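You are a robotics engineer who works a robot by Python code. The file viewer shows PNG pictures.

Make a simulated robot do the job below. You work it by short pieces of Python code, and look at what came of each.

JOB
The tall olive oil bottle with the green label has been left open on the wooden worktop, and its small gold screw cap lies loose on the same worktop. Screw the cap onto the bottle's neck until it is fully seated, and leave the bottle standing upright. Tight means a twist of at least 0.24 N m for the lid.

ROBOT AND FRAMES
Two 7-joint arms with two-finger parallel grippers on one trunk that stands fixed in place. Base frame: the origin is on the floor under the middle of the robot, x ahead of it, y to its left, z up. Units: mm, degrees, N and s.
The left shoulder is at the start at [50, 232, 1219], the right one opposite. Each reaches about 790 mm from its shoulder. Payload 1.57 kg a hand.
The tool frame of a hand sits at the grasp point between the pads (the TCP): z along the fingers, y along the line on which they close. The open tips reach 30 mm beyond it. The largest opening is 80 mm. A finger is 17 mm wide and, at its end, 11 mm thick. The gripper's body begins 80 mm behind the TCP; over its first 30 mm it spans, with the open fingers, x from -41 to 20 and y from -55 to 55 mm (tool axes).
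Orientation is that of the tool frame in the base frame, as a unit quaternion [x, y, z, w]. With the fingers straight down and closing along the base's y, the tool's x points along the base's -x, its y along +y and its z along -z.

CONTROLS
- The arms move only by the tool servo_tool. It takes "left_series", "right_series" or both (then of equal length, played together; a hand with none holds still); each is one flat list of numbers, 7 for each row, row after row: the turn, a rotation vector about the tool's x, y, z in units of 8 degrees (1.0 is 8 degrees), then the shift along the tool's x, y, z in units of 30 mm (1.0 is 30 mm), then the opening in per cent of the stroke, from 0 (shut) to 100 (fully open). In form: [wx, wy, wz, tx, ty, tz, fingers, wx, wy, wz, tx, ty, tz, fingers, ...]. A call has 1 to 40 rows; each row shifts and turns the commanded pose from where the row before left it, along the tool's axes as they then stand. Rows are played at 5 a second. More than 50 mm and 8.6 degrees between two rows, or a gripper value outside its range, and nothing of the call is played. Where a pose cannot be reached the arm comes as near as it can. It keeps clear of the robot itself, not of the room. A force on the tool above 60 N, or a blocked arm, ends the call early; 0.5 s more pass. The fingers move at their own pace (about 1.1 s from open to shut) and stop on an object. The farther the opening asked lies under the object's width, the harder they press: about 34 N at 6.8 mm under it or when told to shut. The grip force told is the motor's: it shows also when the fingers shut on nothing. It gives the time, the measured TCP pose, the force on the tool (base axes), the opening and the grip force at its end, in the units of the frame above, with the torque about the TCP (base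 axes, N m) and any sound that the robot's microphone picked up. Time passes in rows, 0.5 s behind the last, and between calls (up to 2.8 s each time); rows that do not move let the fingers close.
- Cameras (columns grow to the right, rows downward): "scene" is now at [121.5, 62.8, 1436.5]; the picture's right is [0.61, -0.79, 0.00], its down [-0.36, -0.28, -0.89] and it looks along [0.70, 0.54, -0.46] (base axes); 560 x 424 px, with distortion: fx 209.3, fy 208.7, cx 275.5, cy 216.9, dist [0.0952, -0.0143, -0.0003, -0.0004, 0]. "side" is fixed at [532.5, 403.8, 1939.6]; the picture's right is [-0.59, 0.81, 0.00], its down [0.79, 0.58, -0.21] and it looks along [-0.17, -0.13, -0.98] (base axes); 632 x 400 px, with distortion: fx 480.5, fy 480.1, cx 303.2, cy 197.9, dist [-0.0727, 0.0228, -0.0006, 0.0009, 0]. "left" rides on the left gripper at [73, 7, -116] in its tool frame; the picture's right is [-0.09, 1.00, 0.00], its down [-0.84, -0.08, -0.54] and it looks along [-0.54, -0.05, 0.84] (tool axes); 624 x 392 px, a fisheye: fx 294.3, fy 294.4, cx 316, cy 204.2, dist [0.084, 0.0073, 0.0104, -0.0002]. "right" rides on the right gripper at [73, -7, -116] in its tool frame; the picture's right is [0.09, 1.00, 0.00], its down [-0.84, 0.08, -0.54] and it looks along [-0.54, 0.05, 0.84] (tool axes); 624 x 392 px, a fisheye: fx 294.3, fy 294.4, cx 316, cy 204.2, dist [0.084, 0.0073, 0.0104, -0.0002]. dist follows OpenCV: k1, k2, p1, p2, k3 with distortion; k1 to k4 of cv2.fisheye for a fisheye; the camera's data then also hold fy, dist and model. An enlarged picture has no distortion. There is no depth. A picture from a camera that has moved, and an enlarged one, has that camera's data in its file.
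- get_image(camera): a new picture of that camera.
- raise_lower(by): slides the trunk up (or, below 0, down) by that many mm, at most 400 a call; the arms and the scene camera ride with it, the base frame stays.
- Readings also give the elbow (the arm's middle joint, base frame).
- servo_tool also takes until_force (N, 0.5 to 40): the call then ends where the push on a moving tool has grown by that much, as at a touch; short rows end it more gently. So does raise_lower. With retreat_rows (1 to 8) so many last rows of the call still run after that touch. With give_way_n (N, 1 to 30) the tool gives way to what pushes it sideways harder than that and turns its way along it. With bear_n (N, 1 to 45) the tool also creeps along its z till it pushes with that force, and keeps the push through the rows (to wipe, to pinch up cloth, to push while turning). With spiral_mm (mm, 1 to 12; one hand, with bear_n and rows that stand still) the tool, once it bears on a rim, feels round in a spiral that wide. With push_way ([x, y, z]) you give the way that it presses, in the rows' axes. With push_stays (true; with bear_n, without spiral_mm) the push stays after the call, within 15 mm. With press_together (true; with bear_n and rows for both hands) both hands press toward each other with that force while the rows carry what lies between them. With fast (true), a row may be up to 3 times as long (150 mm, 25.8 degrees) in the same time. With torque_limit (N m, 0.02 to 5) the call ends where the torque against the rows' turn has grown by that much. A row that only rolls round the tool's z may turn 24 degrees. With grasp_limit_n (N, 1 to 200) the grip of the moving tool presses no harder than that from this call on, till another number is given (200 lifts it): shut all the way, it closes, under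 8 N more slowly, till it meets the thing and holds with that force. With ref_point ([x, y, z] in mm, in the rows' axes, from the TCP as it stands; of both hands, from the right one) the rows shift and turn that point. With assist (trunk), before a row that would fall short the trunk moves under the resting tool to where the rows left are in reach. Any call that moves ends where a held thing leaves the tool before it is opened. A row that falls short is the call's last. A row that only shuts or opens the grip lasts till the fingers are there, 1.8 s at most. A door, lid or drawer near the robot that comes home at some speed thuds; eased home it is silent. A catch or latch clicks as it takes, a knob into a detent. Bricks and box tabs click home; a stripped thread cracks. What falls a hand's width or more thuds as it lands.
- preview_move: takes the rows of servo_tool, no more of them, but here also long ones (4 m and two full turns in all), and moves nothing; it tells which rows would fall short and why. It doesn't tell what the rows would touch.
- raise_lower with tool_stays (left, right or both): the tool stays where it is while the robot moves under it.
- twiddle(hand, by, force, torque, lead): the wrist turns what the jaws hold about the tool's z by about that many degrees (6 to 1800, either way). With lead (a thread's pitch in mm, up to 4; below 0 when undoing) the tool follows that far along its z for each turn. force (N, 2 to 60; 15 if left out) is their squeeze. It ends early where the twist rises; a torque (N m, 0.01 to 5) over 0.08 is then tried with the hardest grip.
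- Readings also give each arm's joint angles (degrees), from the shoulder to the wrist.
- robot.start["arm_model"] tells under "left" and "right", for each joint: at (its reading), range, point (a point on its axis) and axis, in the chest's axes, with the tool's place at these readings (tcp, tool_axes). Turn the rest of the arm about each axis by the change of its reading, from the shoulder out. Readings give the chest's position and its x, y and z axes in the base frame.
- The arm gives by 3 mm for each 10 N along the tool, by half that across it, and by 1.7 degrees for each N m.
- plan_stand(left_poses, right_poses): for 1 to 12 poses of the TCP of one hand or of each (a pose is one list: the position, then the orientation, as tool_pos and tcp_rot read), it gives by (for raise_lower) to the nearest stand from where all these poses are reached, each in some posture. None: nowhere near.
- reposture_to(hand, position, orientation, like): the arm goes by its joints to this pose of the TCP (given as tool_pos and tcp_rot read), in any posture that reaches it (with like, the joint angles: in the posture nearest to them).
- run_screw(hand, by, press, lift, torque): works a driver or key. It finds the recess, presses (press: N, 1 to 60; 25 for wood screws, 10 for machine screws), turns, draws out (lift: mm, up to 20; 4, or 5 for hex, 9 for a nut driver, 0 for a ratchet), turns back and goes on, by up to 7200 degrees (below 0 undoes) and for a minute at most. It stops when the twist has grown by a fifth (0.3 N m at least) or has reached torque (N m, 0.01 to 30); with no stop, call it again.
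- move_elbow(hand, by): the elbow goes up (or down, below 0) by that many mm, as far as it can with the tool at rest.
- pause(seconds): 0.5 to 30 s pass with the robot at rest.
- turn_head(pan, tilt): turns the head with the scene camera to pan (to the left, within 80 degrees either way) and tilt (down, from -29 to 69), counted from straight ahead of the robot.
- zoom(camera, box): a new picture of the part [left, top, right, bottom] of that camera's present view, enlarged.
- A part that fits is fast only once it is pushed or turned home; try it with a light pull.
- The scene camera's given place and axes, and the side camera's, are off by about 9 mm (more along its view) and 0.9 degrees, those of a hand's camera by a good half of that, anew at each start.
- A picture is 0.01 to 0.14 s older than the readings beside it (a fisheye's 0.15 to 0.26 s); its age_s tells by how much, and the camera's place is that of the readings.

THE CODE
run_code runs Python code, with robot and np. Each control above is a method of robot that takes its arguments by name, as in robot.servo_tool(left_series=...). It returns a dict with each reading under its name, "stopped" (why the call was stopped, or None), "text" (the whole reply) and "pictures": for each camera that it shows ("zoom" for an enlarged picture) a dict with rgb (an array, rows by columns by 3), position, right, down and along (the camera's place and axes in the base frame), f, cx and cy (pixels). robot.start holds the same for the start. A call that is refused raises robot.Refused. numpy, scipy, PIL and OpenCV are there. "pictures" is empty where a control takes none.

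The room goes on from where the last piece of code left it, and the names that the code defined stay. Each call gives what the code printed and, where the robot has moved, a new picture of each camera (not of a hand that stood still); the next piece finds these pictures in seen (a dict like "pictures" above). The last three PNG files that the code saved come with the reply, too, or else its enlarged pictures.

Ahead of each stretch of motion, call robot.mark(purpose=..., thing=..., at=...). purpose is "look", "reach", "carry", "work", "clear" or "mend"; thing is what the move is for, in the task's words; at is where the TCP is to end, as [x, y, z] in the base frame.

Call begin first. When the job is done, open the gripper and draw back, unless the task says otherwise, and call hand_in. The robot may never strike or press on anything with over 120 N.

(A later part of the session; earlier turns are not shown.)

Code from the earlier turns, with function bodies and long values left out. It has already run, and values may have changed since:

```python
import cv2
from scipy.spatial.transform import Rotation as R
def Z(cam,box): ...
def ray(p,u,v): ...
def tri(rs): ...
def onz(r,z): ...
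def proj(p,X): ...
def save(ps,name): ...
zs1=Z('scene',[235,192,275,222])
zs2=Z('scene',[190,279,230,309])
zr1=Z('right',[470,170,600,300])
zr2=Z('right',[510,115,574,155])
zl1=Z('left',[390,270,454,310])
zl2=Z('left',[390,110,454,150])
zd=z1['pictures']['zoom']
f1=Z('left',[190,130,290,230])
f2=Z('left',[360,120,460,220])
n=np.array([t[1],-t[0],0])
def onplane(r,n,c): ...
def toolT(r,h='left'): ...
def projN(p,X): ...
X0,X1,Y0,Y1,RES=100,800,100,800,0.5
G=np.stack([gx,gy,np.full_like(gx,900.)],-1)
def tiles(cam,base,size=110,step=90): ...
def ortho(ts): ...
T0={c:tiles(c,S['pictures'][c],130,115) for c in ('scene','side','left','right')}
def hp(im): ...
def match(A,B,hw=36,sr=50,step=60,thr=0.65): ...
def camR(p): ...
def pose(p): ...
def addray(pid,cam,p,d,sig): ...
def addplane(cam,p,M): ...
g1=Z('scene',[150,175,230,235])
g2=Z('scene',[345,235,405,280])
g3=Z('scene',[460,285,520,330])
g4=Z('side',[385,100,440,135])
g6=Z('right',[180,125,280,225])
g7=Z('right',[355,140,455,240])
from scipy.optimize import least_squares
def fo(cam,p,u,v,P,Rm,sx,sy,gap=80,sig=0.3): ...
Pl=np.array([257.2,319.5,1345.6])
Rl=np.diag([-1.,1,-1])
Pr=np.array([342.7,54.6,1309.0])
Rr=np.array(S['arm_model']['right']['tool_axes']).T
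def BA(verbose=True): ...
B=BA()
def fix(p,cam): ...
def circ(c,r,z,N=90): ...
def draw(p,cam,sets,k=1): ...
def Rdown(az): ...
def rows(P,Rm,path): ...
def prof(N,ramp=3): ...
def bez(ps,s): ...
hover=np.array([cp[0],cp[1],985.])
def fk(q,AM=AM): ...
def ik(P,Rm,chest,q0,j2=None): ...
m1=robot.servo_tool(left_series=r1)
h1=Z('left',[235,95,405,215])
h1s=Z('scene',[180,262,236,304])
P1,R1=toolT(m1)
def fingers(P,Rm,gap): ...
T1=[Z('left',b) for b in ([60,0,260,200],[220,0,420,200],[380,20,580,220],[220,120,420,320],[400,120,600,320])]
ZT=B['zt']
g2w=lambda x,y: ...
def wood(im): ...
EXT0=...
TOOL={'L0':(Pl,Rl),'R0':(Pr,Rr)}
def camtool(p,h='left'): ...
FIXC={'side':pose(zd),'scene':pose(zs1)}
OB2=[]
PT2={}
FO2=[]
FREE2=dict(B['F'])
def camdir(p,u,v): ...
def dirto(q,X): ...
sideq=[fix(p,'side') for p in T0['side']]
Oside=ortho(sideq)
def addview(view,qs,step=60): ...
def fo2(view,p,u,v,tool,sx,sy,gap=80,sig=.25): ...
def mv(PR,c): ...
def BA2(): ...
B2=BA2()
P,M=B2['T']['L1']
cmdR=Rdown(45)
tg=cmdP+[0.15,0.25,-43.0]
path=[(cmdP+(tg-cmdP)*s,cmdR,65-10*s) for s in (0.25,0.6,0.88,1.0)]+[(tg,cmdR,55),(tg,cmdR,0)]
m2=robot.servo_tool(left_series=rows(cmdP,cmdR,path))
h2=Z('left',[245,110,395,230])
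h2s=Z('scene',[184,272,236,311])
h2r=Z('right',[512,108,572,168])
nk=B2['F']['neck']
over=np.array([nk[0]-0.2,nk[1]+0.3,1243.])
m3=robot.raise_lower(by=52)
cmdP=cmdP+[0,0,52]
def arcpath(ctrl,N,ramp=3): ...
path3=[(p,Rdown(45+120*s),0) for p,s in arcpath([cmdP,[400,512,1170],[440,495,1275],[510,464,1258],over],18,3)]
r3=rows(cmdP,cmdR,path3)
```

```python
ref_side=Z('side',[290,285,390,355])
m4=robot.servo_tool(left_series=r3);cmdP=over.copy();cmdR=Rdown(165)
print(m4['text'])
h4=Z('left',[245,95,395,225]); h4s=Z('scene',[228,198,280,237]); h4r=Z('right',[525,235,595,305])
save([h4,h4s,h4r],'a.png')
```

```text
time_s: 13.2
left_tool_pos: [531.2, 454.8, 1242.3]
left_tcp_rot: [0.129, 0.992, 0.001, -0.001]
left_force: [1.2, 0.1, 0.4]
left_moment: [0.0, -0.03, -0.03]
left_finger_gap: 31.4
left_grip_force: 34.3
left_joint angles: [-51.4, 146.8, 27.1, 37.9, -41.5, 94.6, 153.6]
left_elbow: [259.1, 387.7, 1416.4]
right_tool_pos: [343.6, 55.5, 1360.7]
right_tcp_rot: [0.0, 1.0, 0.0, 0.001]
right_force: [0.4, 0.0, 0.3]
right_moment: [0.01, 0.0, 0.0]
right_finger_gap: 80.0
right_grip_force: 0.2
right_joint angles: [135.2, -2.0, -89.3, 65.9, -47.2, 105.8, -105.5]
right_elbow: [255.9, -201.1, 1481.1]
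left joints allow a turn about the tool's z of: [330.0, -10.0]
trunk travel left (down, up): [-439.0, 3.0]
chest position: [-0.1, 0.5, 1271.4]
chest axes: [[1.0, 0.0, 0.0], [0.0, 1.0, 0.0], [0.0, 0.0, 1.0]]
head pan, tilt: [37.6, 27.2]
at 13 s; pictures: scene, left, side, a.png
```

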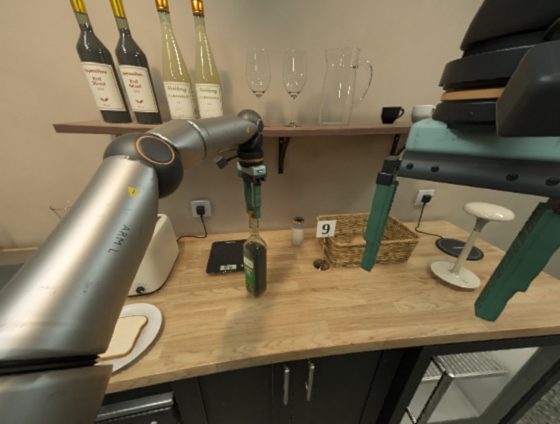

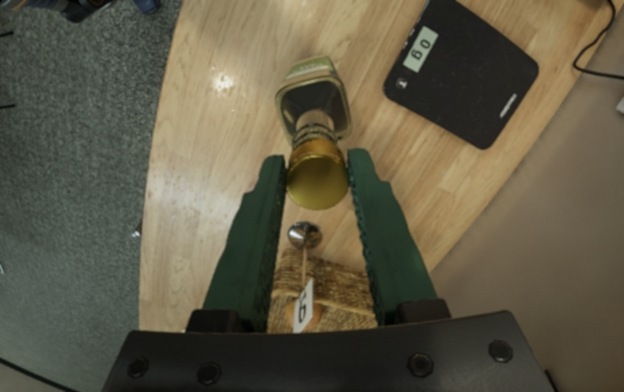

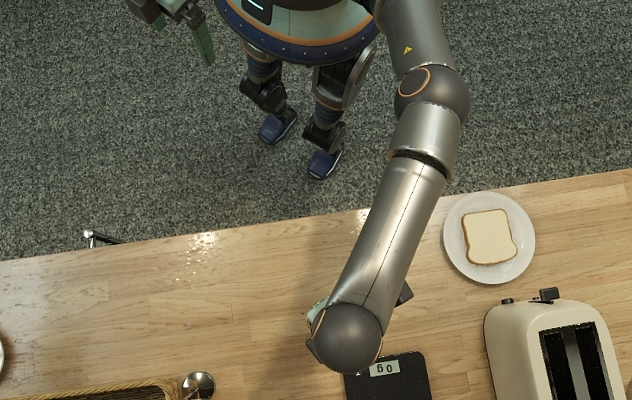

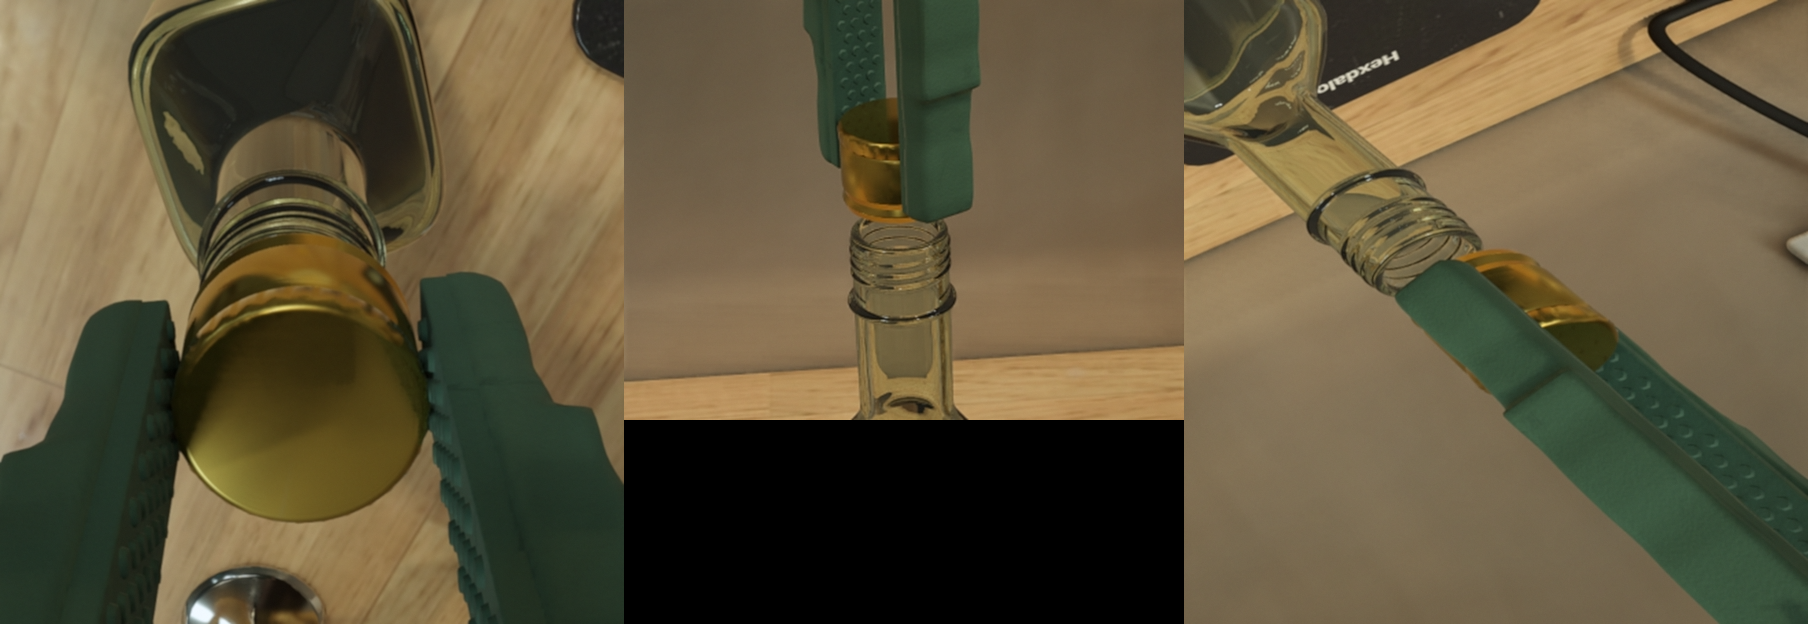

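```python
def setpose(p,PR):
    q=dict(p);q['position']=np.array(PR[0]);q['right'],q['down'],q['along']=PR[1].T;return q
def handcam(PR,h='left'):
    e=B2['E'][h];return PR[0]+PR[1]@e[0],PR[1]@e[1]
P4,R4=toolT(m4);print(camtool(h4)[0],P4,over)
TOOL['L4']=((camtool(h4)[0]+P4+over)/3,Rdown(165.1))
T4=[Z('left',b) for b in ([150,0,290,140],[270,0,410,140],[145,120,285,260],[350,90,490,230])]
addview('L4',[setpose(p,handcam(TOOL['L4'])) for p in T4],step=40)
FIXC['scene2']=(B2['C']['scene'][0]+[0,0,52],B2['C']['scene'][1])
T4s=[Z('scene',b) for b in ([150,270,260,352],[250,260,360,342],[340,260,450,342],[150,320,260,402],[250,310,360,392])]
addview('scene2',[setpose(p,FIXC['scene2']) for p in T4s])
h4n=Z('scene',[236,205,272,232]); h4m=Z('left',[280,105,350,175])
B2=BA2()
def draw2(p,PR,sets,k=2):
    q=setpose(p,PR);im=cv2.resize(p['rgb'],None,fx=k,fy=k,interpolation=cv2.INTER_CUBIC).copy()
    cols=[(255,0,0),(0,255,255),(255,0,255),(0,255,0),(255,255,255)]
    for i,X in enumerate(sets):
        for u,v in (projN(q,np.array(X,float))+.5)*k-.5:
            if abs(u)<5000 and abs(v)<5000: cv2.circle(im,(int(round(u*16)),int(round(v*16))),22,cols[i%5],-1,cv2.LINE_AA,4)
    return {'rgb':im}
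nk=B2['F']['neck'];PT_,MT_=B2['T']['L4']
def tcirc(PR,c,r,z,N=48): return circ(c,r,z,N)@PR[1].T+PR[0]
ss=[circ(nk,13,nk[2],48),circ(nk,15.2,nk[2]-21.5,48),tcirc(B2['T']['L4'],[0,0],15.5,14),tcirc(B2['T']['L4'],[0,0],15.5,32.5),fingers(PT_,MT_,31.4)]
save([draw2(h4,B2['C']['L4'],ss)],'a.png');save([draw2(h4n,B2['C']['scene2'],ss)],'b.png')
print('neck in tool',MT_.T@(nk-PT_),MT_[:,2]*57.3)
```

```text
[ 529.87  455.32 1241.55] [ 531.2  454.8 1242.3] [ 530.55  455.32 1243.  ]
L4 97 75 [ 3.78 -2.56]
scene2 151 141 [0.23 0.07]
ext [-1.08  1.6   5.96 -0.28  0.04  0.2   2.52 -1.29  7.77  0.34 -0.21  0.28] [0.25 0.34 0.54 0.06 0.09 0.1 ] 
zt,w,g,tz [909.22   8.11   1.04  29.97] [0.86 0.08 0.11 0.49] rms 0.3580734328794042
L0 [-0.84 -0.22 -0.05 -0.09 -0.   -0.46] [ 258.04  319.28 1345.65]
R0 [-0.7  -0.17 -0.63 -0.01  0.01  0.03] [ 343.4    54.43 1309.63]
L1 [-1.72  0.05  0.59  0.08 -0.    0.12] [387.95 516.17 985.29]
L4 [ 1.52  1.28  0.17 -0.05 -0.    0.75] [ 529.4   456.77 1242.12]
side [ 1.45 -4.46  0.52  0.05 -0.22 -0.26] 
scene [-1.72 -7.69  7.05 -0.2   0.62 -0.27] 
scene2 [ 0.7  -0.62 -0.23  0.01 -0.02 -0.01] 
{'cap': array([388.14, 516.46, 928.63]), 'neck': array([ 530.77,  454.64, 1197.74])} 
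fing [1.57 0.34 1.37 0.49 0.26 0.69 1.38 0.94 0.17 2.5  0.55 2.13 0.39 1.01
 0.57 0.63 0.44 1.5  2.05 0.99]
neck in tool [-1.9  -1.73 44.37] [  0.02   0.05 -57.3 ]
at 13 s; pictures: a.png, b.png
```

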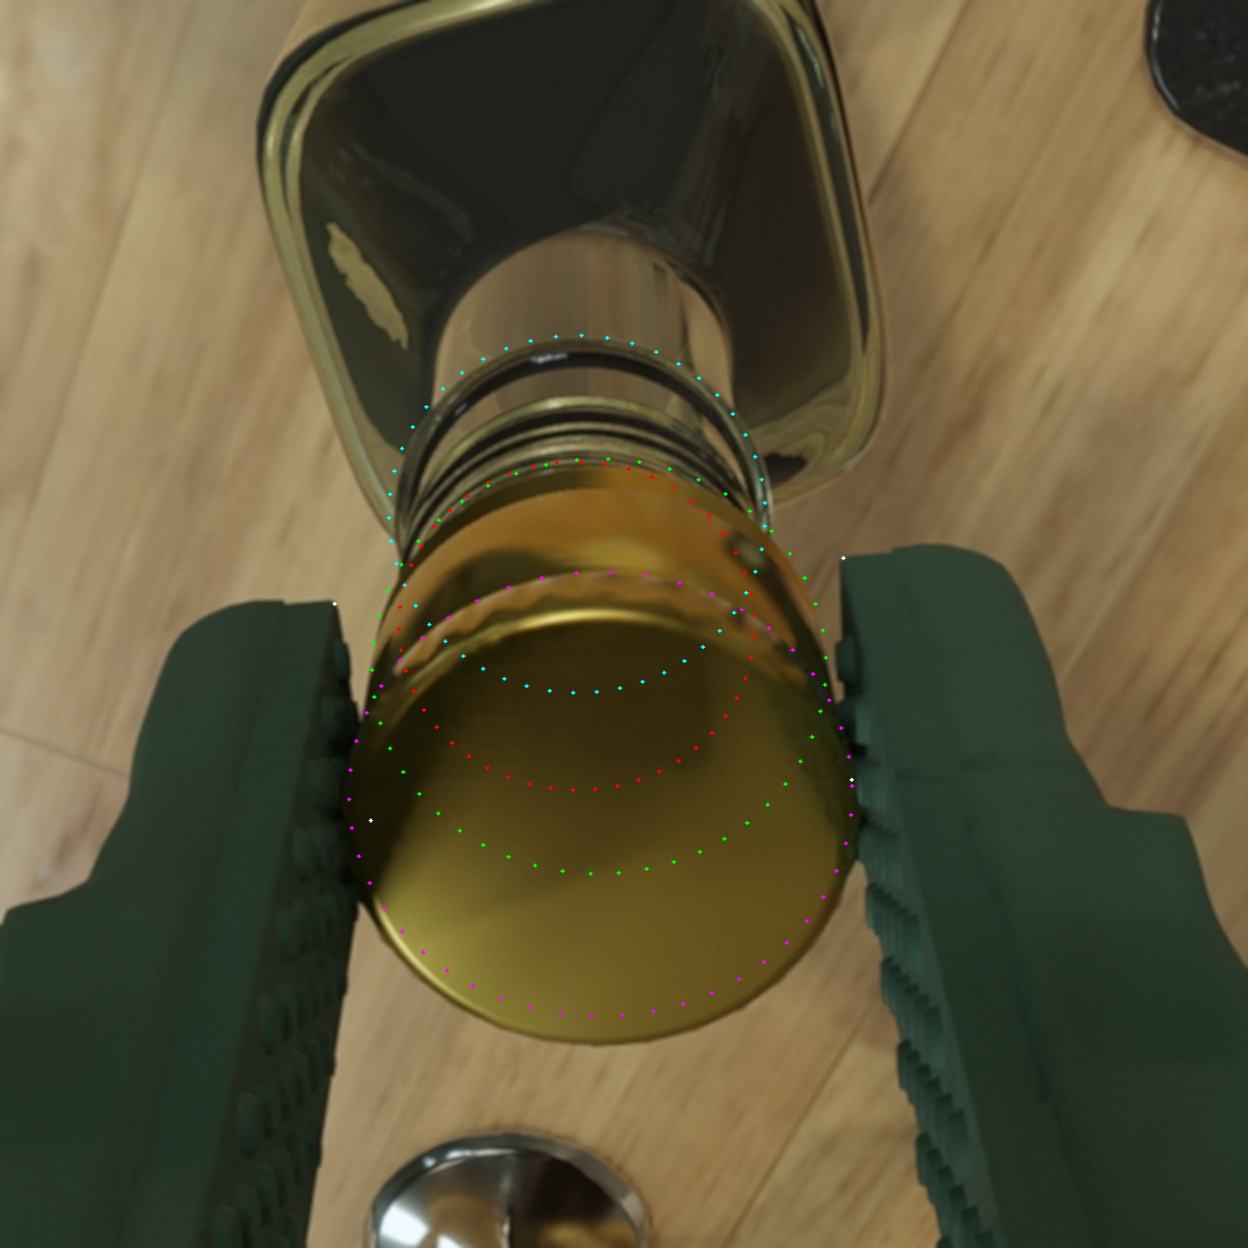

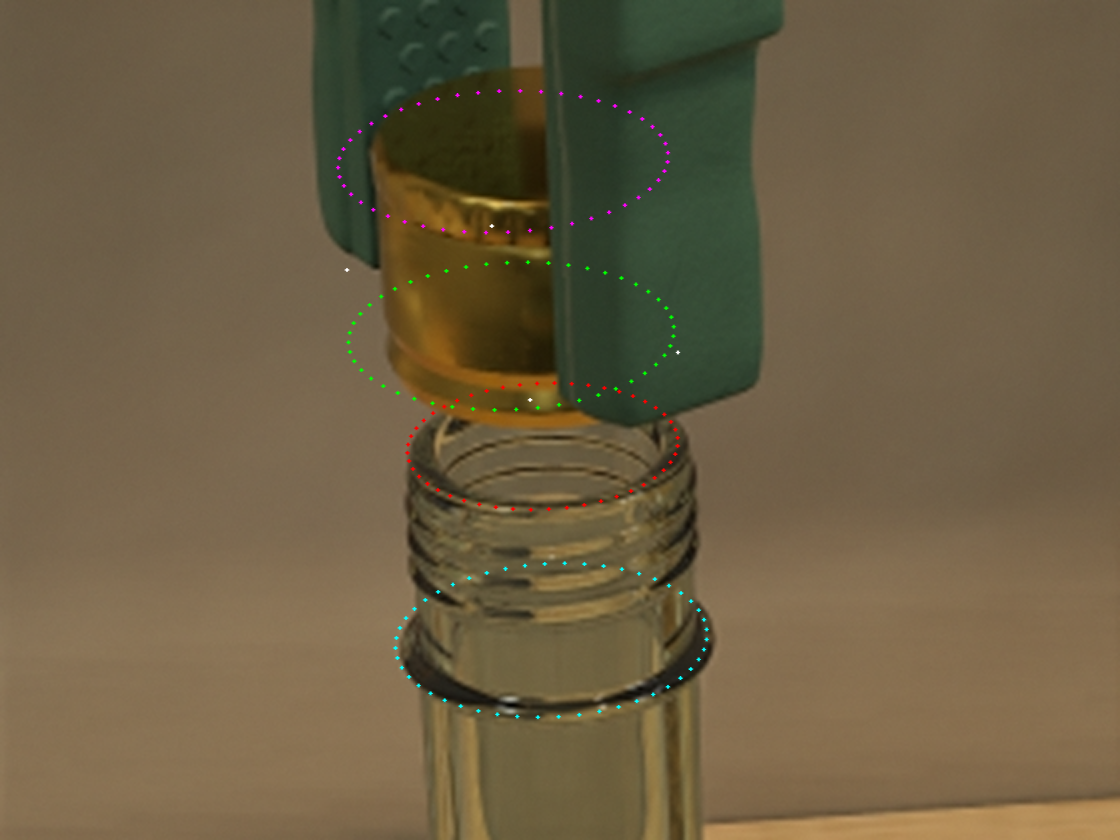

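```python
P4r,R4r=toolT(m4,'right')
TOOL['R4']=(B2['T']['R0'][0]+[0,0,52],B2['T']['R0'][1])
T4r=[Z('right',b) for b in ([420,60,560,200],[480,30,620,170],[270,150,410,290],[200,220,340,360],[420,170,560,310])]
addview('R4',[setpose(p,handcam(TOOL['R4'],'right')) for p in T4r])
h4q=Z('right',[534,243,580,289])
def grid(p,k=2,step=50):
    im=cv2.resize(p['rgb'],None,fx=k,fy=k,interpolation=cv2.INTER_CUBIC).astype(float)
    im=(255*(np.clip(im,0,255)/255)**0.7).astype(np.uint8).copy()
    return {'rgb':im}
save([grid(h4q)],'a.png');save([grid(h4m)],'b.png');save([grid(h4n)],'c.png')
```

```text
R4 114 95 [0.46 0.87]
at 13 s; pictures: a.png, b.png, c.png
```

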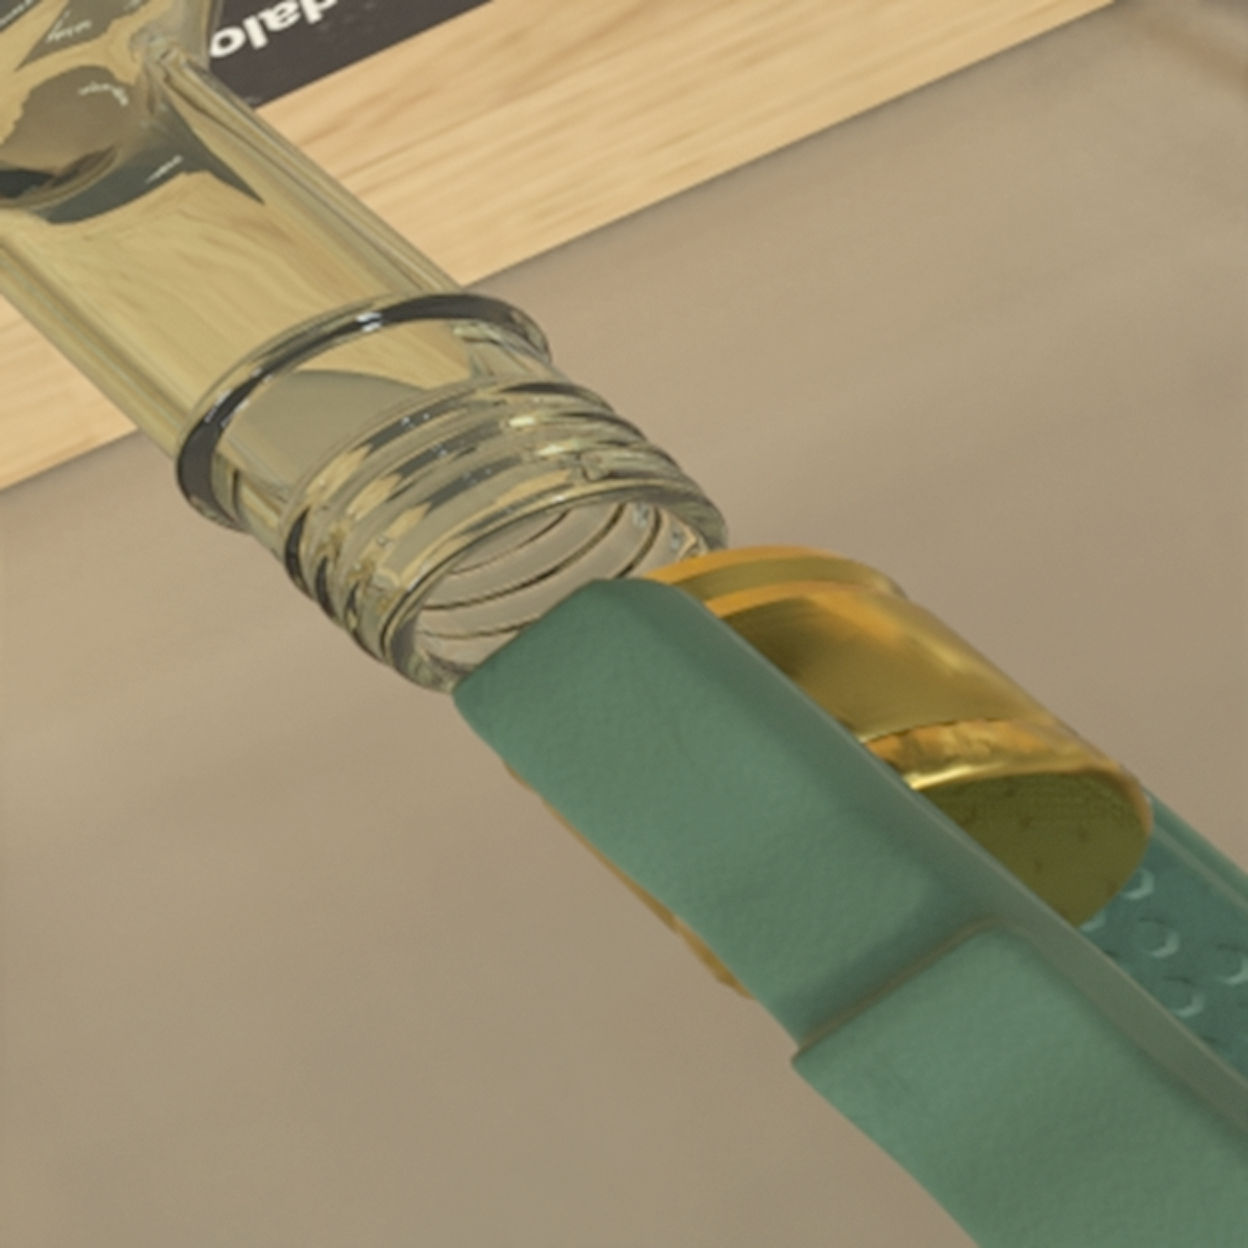

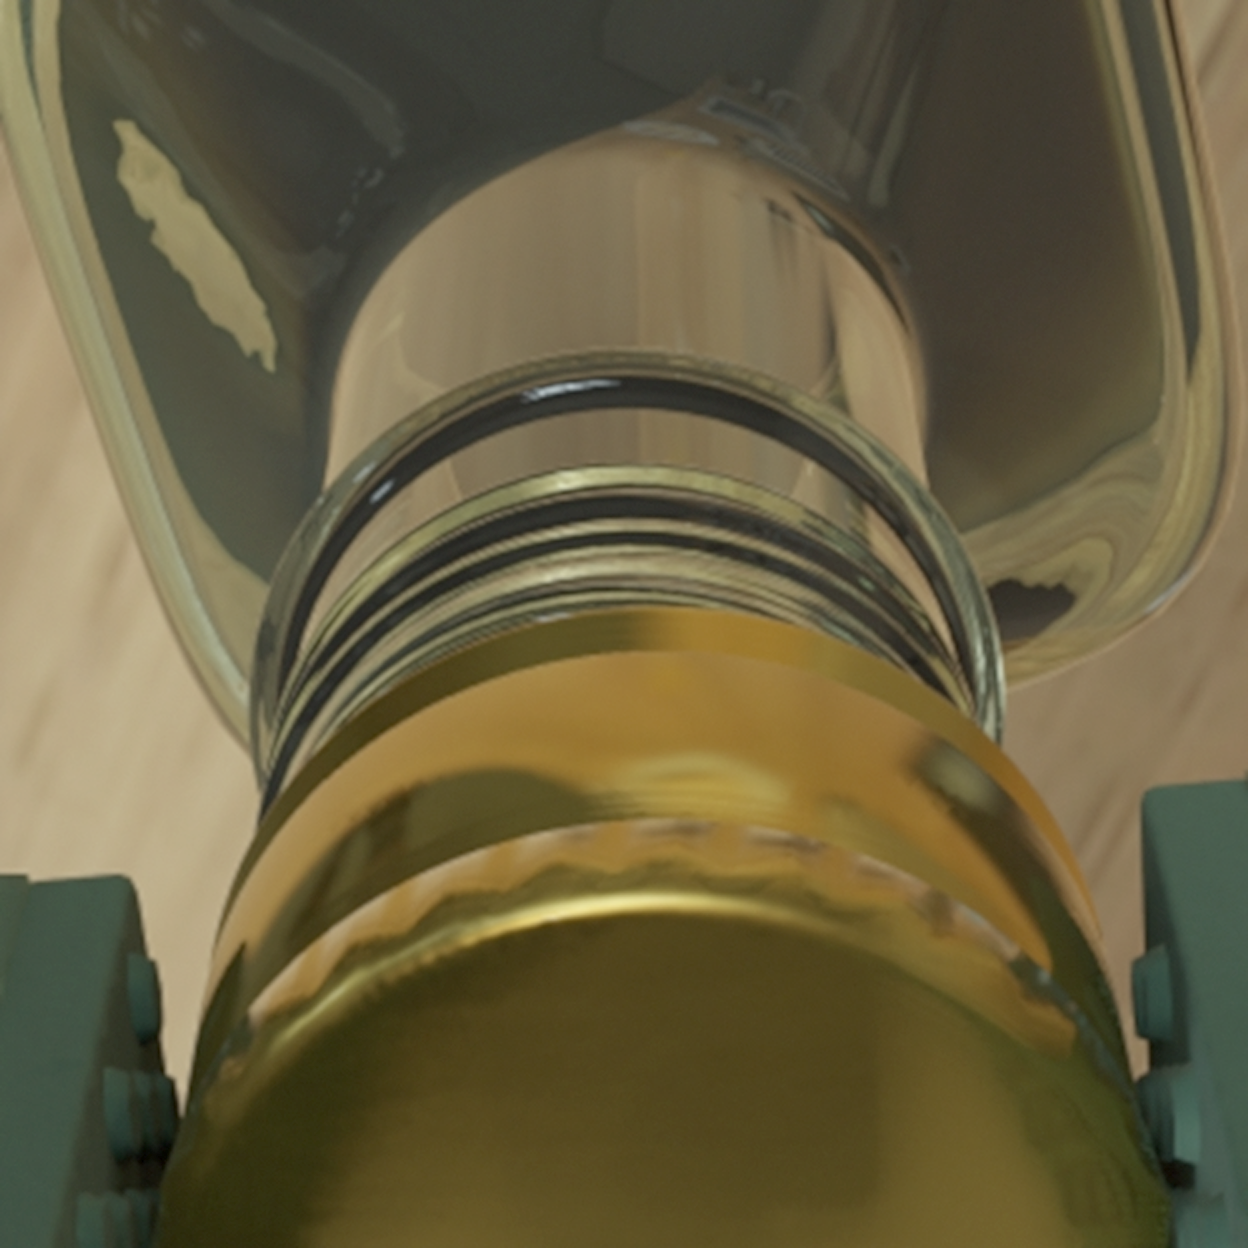

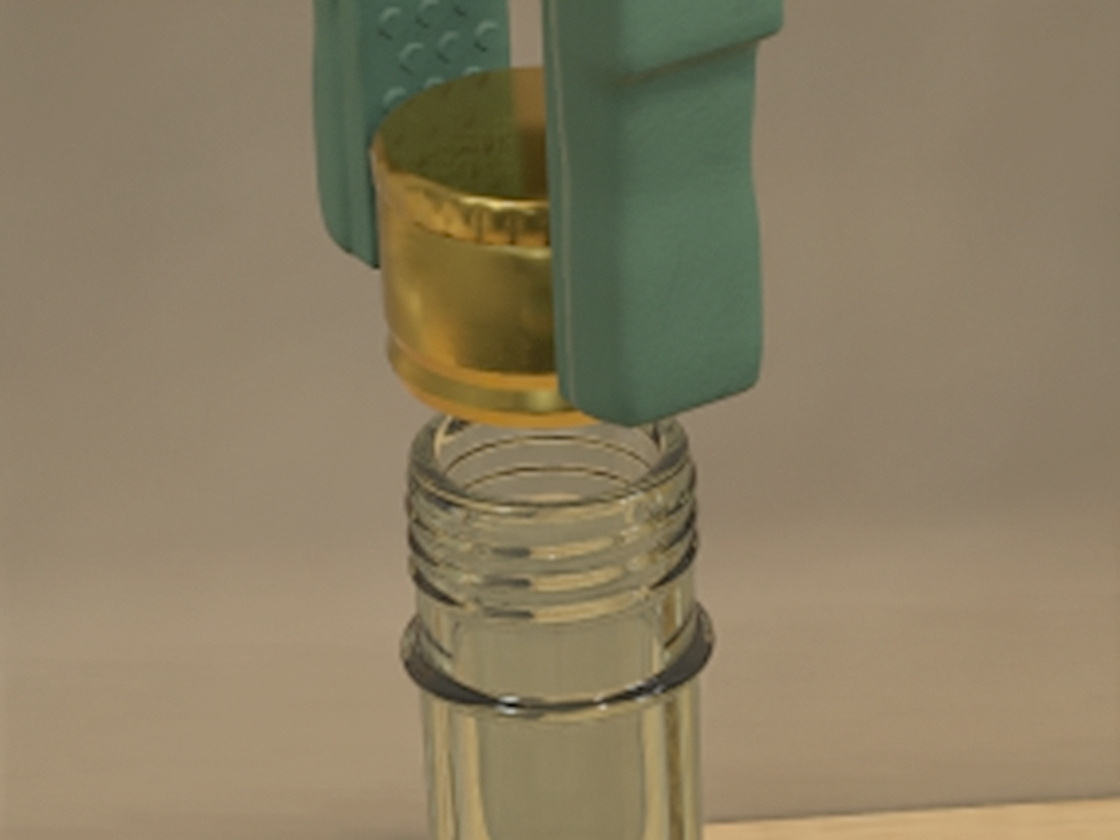

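```python
for u,v,sx,sy in ((379,268,1,1),(560,398,1,-1)): fo2('scene2',h4n,u/2,v/2,'L4',sx,sy,31.4,.3)
for u,v,sx,sy in ((131,876,1,-1),(1144,790,1,1)): fo2('L4',h4m,u/2,v/2,'L4',sx,sy,31.4,.25)
B2=BA2()
E_={'collar':[('R4',h4q,[(175,465),(190,417),(240,362),(300,322),(370,297),(440,287),(500,298),(540,330),(190,505),(220,526)]),
 ('L4',h4m,[(250,730),(262,620),(322,495),(420,408),(520,363),(630,349),(740,365),(840,410),(930,495),(985,590),(1005,700)]),
 ('scene2',h4n,[(399,650),(412,678),(450,703),(510,717),(570,718),(640,704),(690,679),(714,640),(705,610),(410,620)])],
 'bot':[('R4',h4q,[(650,574),(700,556),(770,544),(830,551),(880,572)]),
 ('L4',h4m,[(260,830),(330,735),(430,662),(540,620),(660,606),(780,622),(900,668),(1000,750),(1060,835),(1100,930),(215,950)]),
 ('scene2',h4n,[(388,355),(400,385),(440,413),(500,428),(560,428)])],
 'top':[('R4',h4q,[(1135,780),(1152,820),(1142,865),(1110,905),(1085,924),(735,988)]),
 ('L4',h4,[(345,820),(372,920),(440,995),(520,1033),(600,1045),(700,1028),(780,985),(835,915),(861,820)]),
 ('scene2',h4n,[(372,145),(385,115),(430,85),(500,69),(540,68)])]}
def fitc(E_,CC,x0,sig=.3):
    vs=sorted(set(v for l in E_.values() for v,_,_ in l));nc=len(E_)
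    def f(x):
        r=[]
        for i,(k,l) in enumerate(E_.items()):
            c=x[4*i:4*i+4];X=circ(c,c[3],c[2],720)
            for v,p,pts in l:
                j=4*nc+3*vs.index(v);q=setpose(p,mv(CC[v],np.r_[x[j:j+3],0,0,0]));uv=projN(q,X);sc=np.linalg.norm(c[:3]-q['position'])/p['f']
                for pt in pts:
                    pt=(np.array(pt)+.5)/2-.5;m=np.linalg.norm(uv-pt,axis=1).argmin();tt=uv[(m+1)%720]-uv[m-1];tt/=np.linalg.norm(tt);dv=pt-uv[m]
                    r.append((tt[0]*dv[1]-tt[1]*dv[0])*sc/.15)
        return np.r_[r,x[4*nc:]/sig]
    s=least_squares(f,np.r_[np.ravel(x0),np.zeros(3*len(vs))],diff_step=None)
    print(dict(zip(E_,s.x[:4*nc].reshape(-1,4))),dict(zip(vs,s.x[4*nc:].reshape(-1,3))),s.fun.std())
    return s.x[:4*nc].reshape(-1,4)
for sg_ in (.5,1.5):
    cc=fitc(E_,B2['C'],[[531,455,1176,15],[531,455,1209,15.3],[531,455,1229,15.5]],sg_);print('neck - cap',cc[0,:2]-cc[1,:2],cc[0,:2]-cc[2,:2])
PT_,MT_=B2['T']['L4'];print('in tool',(cc[:,:3]-PT_)@MT_)
```

```text
ext [-1.07  1.87  5.81 -0.19  0.04  0.21  2.5  -1.3   7.83  0.34 -0.2   0.27] [0.24 0.35 0.5  0.07 0.08 0.09] 
zt,w,g,tz [909.53   8.06   1.04  29.97] [0.8  0.08 0.1  0.49] rms 0.3639590160626576
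L0 [-0.72 -0.2   0.01 -0.07 -0.08 -0.5 ] [ 257.92  319.3  1345.59]
R0 [-0.57 -0.02 -0.74 -0.    0.02  0.01] [ 343.27   54.58 1309.74]
L1 [-2.17 -0.22  0.5   0.09 -0.04  0.09] [387.44 516.04 985.38]
L4 [ 0.48  0.77 -0.08 -0.1   0.14  0.72] [ 530.27  456.01 1242.36]
R4 [-0.01 -0.03  0.33 -0.   -0.01  0.02] [ 343.4   54.4 1361.3]
side [ 1.41 -4.56  0.78  0.06 -0.2  -0.3 ] 
scene [-1.72 -7.7   7.03 -0.2   0.59 -0.28] 
scene2 [ 0.48 -0.66 -0.26  0.01 -0.04 -0.03] 
{'cap': array([387.73, 516.4 , 928.95]), 'neck': array([ 530.38,  454.69, 1197.89])} 
fing [1.8  0.15 1.56 0.41 0.19 0.68 1.61 0.87 0.52 2.71 0.48 1.98 0.35 1.15
 0.77 0.47 0.63 1.39 1.88 0.65 5.39 4.38 1.01 0.35]
{'collar': array([ 531.23,  454.06, 1176.33,   15.34]), 'bot': array([ 530.35,  455.23, 1208.52,   15.49]), 'top': array([ 529.84,  455.53, 1231.68,   15.27])} {'L4': array([-0.72, -0.54, -0.07]), 'R4': array([1.13, 1.09, 2.01]), 'scene2': array([-0.06, -0.54, -1.89])} 2.589213744773058
neck - cap [ 0.88 -1.17] [ 1.38 -1.46]
{'collar': array([ 529.75,  452.34, 1178.32,   15.19]), 'bot': array([ 528.89,  453.5 , 1210.19,   15.34]), 'top': array([ 528.42,  453.79, 1233.11,   15.09])} {'L4': array([-2.84, -0.47, -0.23]), 'R4': array([4.3 , 1.89, 4.44]), 'scene2': array([ 0.46, -1.11, -3.93])} 2.3599220178134206
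neck - cap [ 0.86 -1.15] [ 1.34 -1.45]
in tool [[-0.65 -3.79 64.03]
 [ 0.57 -2.85 32.16]
 [ 1.16 -2.65  9.24]]
at 13 s; pictures: none, as the robot has not moved
```

```python
def fitc(E_,CC,x0,sig=.3,tilt=True):
    vs=sorted(set(v for l in E_.values() for v,_,_ in l));nc=len(E_)
    def circs(x,N=720):
        out=[];cs=x[:4*nc].reshape(-1,4)
        ax=cs[2,:3]-cs[1,:3];ax/=np.linalg.norm(ax);M=R.from_rotvec(np.cross([0,0,1],ax)).as_matrix()
        for i,c in enumerate(cs):
            X=circ([0,0],c[3],0,N)
            out.append((X@M.T if i and tilt else X)+c[:3])
        return out
    def cam(x,v): j=4*nc+3*vs.index(v);return mv(CC[v],np.r_[x[j:j+3],0,0,0])
    def f(x,pr=False):
        r=[];XS=circs(x)
        for i,(k,l) in enumerate(E_.items()):
            c=x[4*i:4*i+4];X=XS[i]
            for v,p,pts in l:
                q=setpose(p,cam(x,v));uv=projN(q,X);sc=(c[:3]-q['position'])@q['along']/p['f'];rr=[]
                for pt in pts:
                    pt=(np.array(pt)+.5)/2-.5;m=np.linalg.norm(uv-pt,axis=1).argmin();tt=uv[(m+1)%720]-uv[m-1];tt/=np.linalg.norm(tt);dv=pt-uv[m]
                    rr.append((tt[0]*dv[1]-tt[1]*dv[0])*sc/.15)
                r+=rr
                if pr: print(k,v,np.array(rr)*.15)
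        return np.r_[r,x[4*nc:]/sig]
    s=least_squares(f,np.r_[np.ravel(x0),np.zeros(3*len(vs))])
    print(dict(zip(E_,s.x[:4*nc].reshape(-1,4))),dict(zip(vs,s.x[4*nc:].reshape(-1,3))),s.fun.std());f(s.x,True)
    return s.x[:4*nc].reshape(-1,4),circs(s.x,60),{v:cam(s.x,v) for v in vs}
cc,XS,CV=fitc(E_,B2['C'],[[531,455,1176,15],[531,455,1209,15.3],[531,455,1229,15.5]],.5)
save([draw2(h4q,CV['R4'],XS,1),draw2(h4,CV['L4'],XS,1),draw2(h4n,CV['scene2'],XS,1)],'a.png')
n1=Z('left',[245,95,395,225]);n2=Z('scene',[236,205,272,232]);n3=Z('right',[534,243,580,289])
save([draw2(n3,CV['R4'],XS,1),draw2(n1,CV['L4'],XS,1),draw2(n2,CV['scene2'],XS,1)],'b.png')
for p in (h4,n1,h4n,n2,h4q,n3): print(p['position'],p['along'],p['f'],p['cx'],p['cy'])
```

```text
{'collar': array([ 531.22,  454.17, 1176.21,   15.33]), 'bot': array([ 530.13,  455.46, 1208.22,   15.16]), 'top': array([ 530.14,  455.53, 1231.51,   15.27])} {'L4': array([-0.61, -0.48, -0.25]), 'R4': array([0.92, 1.  , 1.96]), 'scene2': array([-0.09, -0.44, -1.69])} 2.4522894920294402
collar R4 [ 0.25  0.22  0.21  0.35  0.17  0.03 -0.37 -0.6   0.37  0.5 ]
collar L4 [ 0.08  0.01  0.03 -0.06 -0.07 -0.14 -0.16 -0.16 -0.26 -0.17 -0.18]
collar scene2 [ 0.86  0.56  0.21 -0.1  -0.25 -0.42 -0.48 -0.67 -0.38  0.72]
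bot R4 [-0.09  0.06  0.14 -0.03  0.53]
bot L4 [ 0.07  0.08  0.02 -0.03 -0.06 -0.07  0.08  0.1   0.16  0.4   0.21]
bot scene2 [-1.14 -0.96 -0.23  0.23  0.37]
top R4 [ 0.63  0.2   0.32  0.31  0.15 -0.27]
top L4 [ 0.3   0.01 -0.14 -0.23 -0.2  -0.12  0.13  0.17  0.48]
top scene2 [-0.96 -0.83 -0.27 -0.11 -0.19]
[ 461.7  480.8 1358.4] [ 0.51 -0.19 -0.84] 1161.9 294.7 497.4
[ 461.7  480.8 1358.4] [ 0.51 -0.19 -0.84] 1161.9 294.7 497.4
[ 121.6   62.7 1489.1] [ 0.7   0.54 -0.46] 3244.2 612.1 185.0
[ 121.6   62.7 1489.1] [ 0.7   0.54 -0.46] 3244.2 612.1 185.0
[ 269.1   47.4 1479.1] [ 0.54  0.05 -0.84] 2192.6 -1888.8 -259.3
[ 269.1   47.4 1479.1] [ 0.54  0.05 -0.84] 2192.6 -1888.8 -259.3
at 13 s; pictures: a.png, b.png
```

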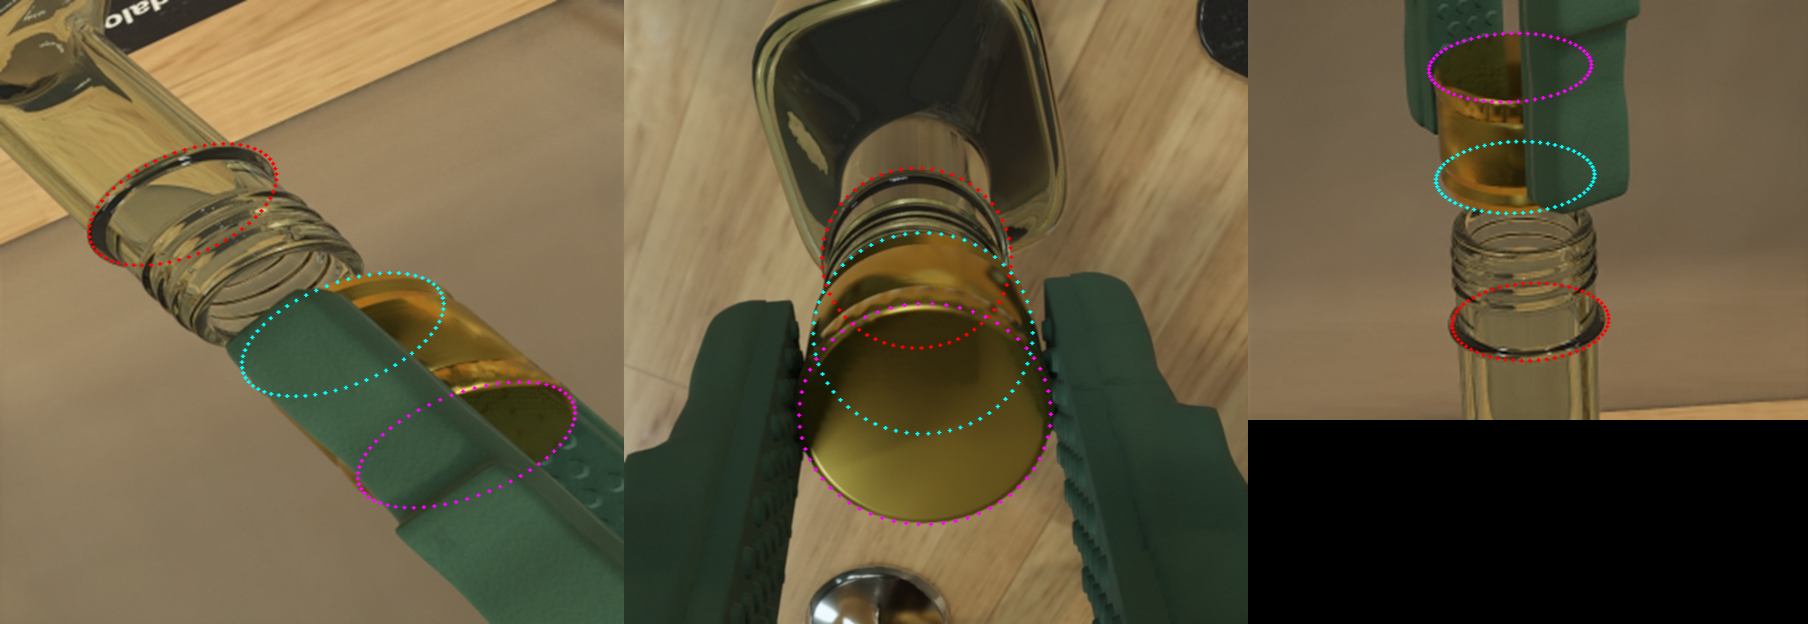

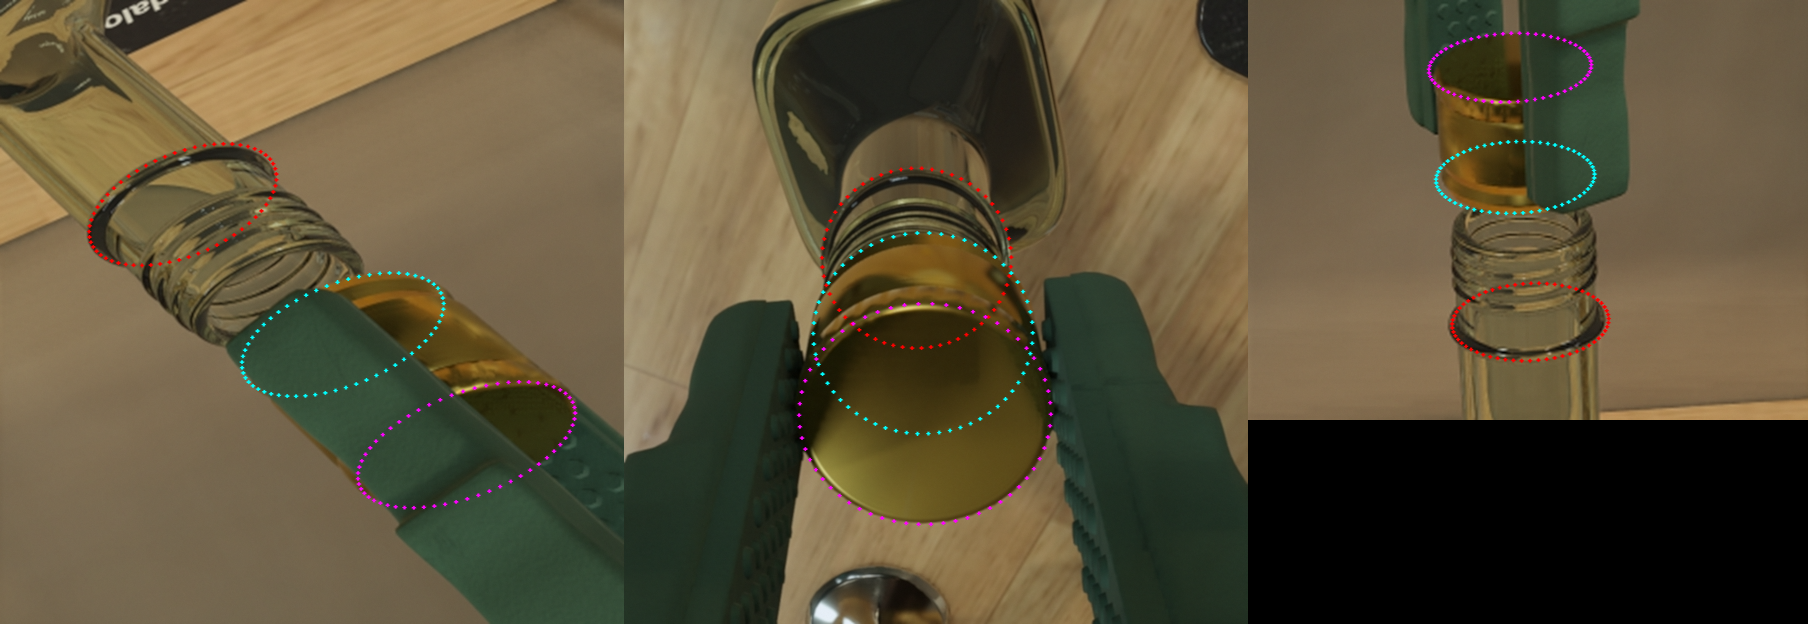

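```python
m5=robot.pause(seconds=0.5)
def brief(m):
    print(m['stopped'],{k:m[k] for k in m if k.startswith('left') or k=='time_s'})
    extra=[l for l in m['text'].split('\n') if not l.startswith(('left','right','chest','trunk','head','time_s'))]
    if extra: print(extra)
brief(m5)
k4=Z('left',[245,95,395,225]);k4m=Z('left',[280,105,350,175]);k4n=Z('scene',[236,205,272,232]);k4q=Z('right',[534,243,580,289])
def shift(a,b,box):
    x0,y0,x1,y1=box;A=cv2.cvtColor(a['rgb'],cv2.COLOR_RGB2GRAY).astype(np.float32);Bm=cv2.cvtColor(b['rgb'],cv2.COLOR_RGB2GRAY).astype(np.float32)
    c=cv2.matchTemplate(Bm,A[y0:y1,x0:x1],cv2.TM_CCOEFF_NORMED);j,i=np.unravel_index(c.argmax(),c.shape)
    dx=(c[j,i-1]-c[j,i+1])/2/(c[j,i-1]+c[j,i+1]-2*c[j,i]);dy=(c[j-1,i]-c[j+1,i])/2/(c[j-1,i]+c[j+1,i]-2*c[j,i])
    return np.array([i+dx-x0,j+dy-y0]),c[j,i]
sh={('collar','L4'):shift(h4m,k4m,(170,170,450,260)),('bot','L4'):shift(h4m,k4m,(150,400,520,560)),('top','L4'):shift(h4,k4,(190,330,420,450)),
('collar','scene2'):shift(h4n,k4n,(190,290,370,380)),('bot','scene2'):shift(h4n,k4n,(150,30,390,190)),('top','scene2'):shift(h4n,k4n,(150,30,390,190)),
('collar','R4'):shift(h4q,k4q,(80,130,280,260)),('bot','R4'):shift(h4q,k4q,(370,265,590,470)),('top','R4'):shift(h4q,k4q,(370,265,590,470))}
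print(sh)
new={id(h4):k4,id(h4m):k4m,id(h4n):k4n,id(h4q):k4q}
E5={k:[(v,new[id(p)],[np.array(q)+2*sh[(k,v)][0] for q in pts]) for v,p,pts in l] for k,l in E_.items()}
cc,XS,CV=fitc(E5,B2['C'],[[531,455,1176,15],[531,455,1209,15.3],[531,455,1229,15.5]],1.)
print('neck-cap',cc[0,:2]-cc[1,:2],cc[0,:2]-cc[2,:2])
save([draw2(k4q,CV['R4'],XS,1),draw2(k4,CV['L4'],XS,1),draw2(k4n,CV['scene2'],XS,1)],'a.png')
```

```text
None {'time_s': 13.7, 'left_tool_pos': [531.0, 455.2, 1242.1], 'left_tcp_rot': [0.13, 0.991, 0.001, -0.001], 'left_force': [0.0, -1.0, -0.1], 'left_mean force': [-0.01, 0.04, -0.17], 'left_moment': [0.0, -0.03, 0.01], 'left_finger_gap': 31.4, 'left_grip_force': 33.8, 'left_joint angles': [-51.3, 146.7, 27.0, 38.1, -41.5, 94.5, 153.6], 'left_elbow': [255.4, 386.4, 1415.0]}
{('collar', 'L4'): (array([ -2.14, -28.74]), np.float32(0.9720718)), ('bot', 'L4'): (array([-0.07, -0.24]), np.float32(0.9955465)), ('top', 'L4'): (array([0.12, 0.2 ]), np.float32(0.9918544)), ('collar', 'scene2'): (array([-0.07, -0.18]), np.float32(0.9894028)), ('bot', 'scene2'): (array([-2.21,  0.29]), np.float32(0.99247926)), ('top', 'scene2'): (array([-2.21,  0.29]), np.float32(0.99247926)), ('collar', 'R4'): (array([-4.65,  0.73]), np.float32(0.98331666)), ('bot', 'R4'): (array([-27.59,   7.67]), np.float32(0.9813896)), ('top', 'R4'): (array([-27.59,   7.67]), np.float32(0.9813896))}
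{'collar': array([ 530.69,  454.31, 1175.92,   15.38]), 'bot': array([ 532.19,  455.1 , 1207.1 ,   15.48]), 'top': array([ 531.87,  455.21, 1230.21,   15.7 ])} {'L4': array([-0.36,  0.76,  0.1 ]), 'R4': array([ 1.56, -0.12,  1.03]), 'scene2': array([ 0.3 ,  0.06, -1.41])} 0.943998407540187
collar R4 [-0.2  -0.06  0.08  0.33  0.25  0.22 -0.03 -0.11 -0.09  0.15]
collar L4 [-0.16 -0.12  0.03  0.04  0.09  0.07  0.09  0.11 -0.02  0.01 -0.11]
collar scene2 [-0.05 -0.14 -0.14 -0.21 -0.18 -0.14  0.04  0.13  0.2  -0.04]
bot R4 [-0.07 -0.   -0.03 -0.32  0.04]
bot L4 [ 0.07  0.07 -0.02 -0.11 -0.17 -0.21 -0.1  -0.11 -0.08  0.13  0.22]
bot scene2 [0.27 0.03 0.17 0.27 0.16]
top R4 [-0.08 -0.22  0.15  0.21  0.06 -0.1 ]
top L4 [ 0.09 -0.   -0.06 -0.13 -0.12 -0.07  0.12  0.05  0.19]
top scene2 [ 0.07  0.05  0.16 -0.08 -0.34]
neck-cap [-1.5  -0.79] [-1.17 -0.9 ]
at 14 s; pictures: scene, side, a.png
```

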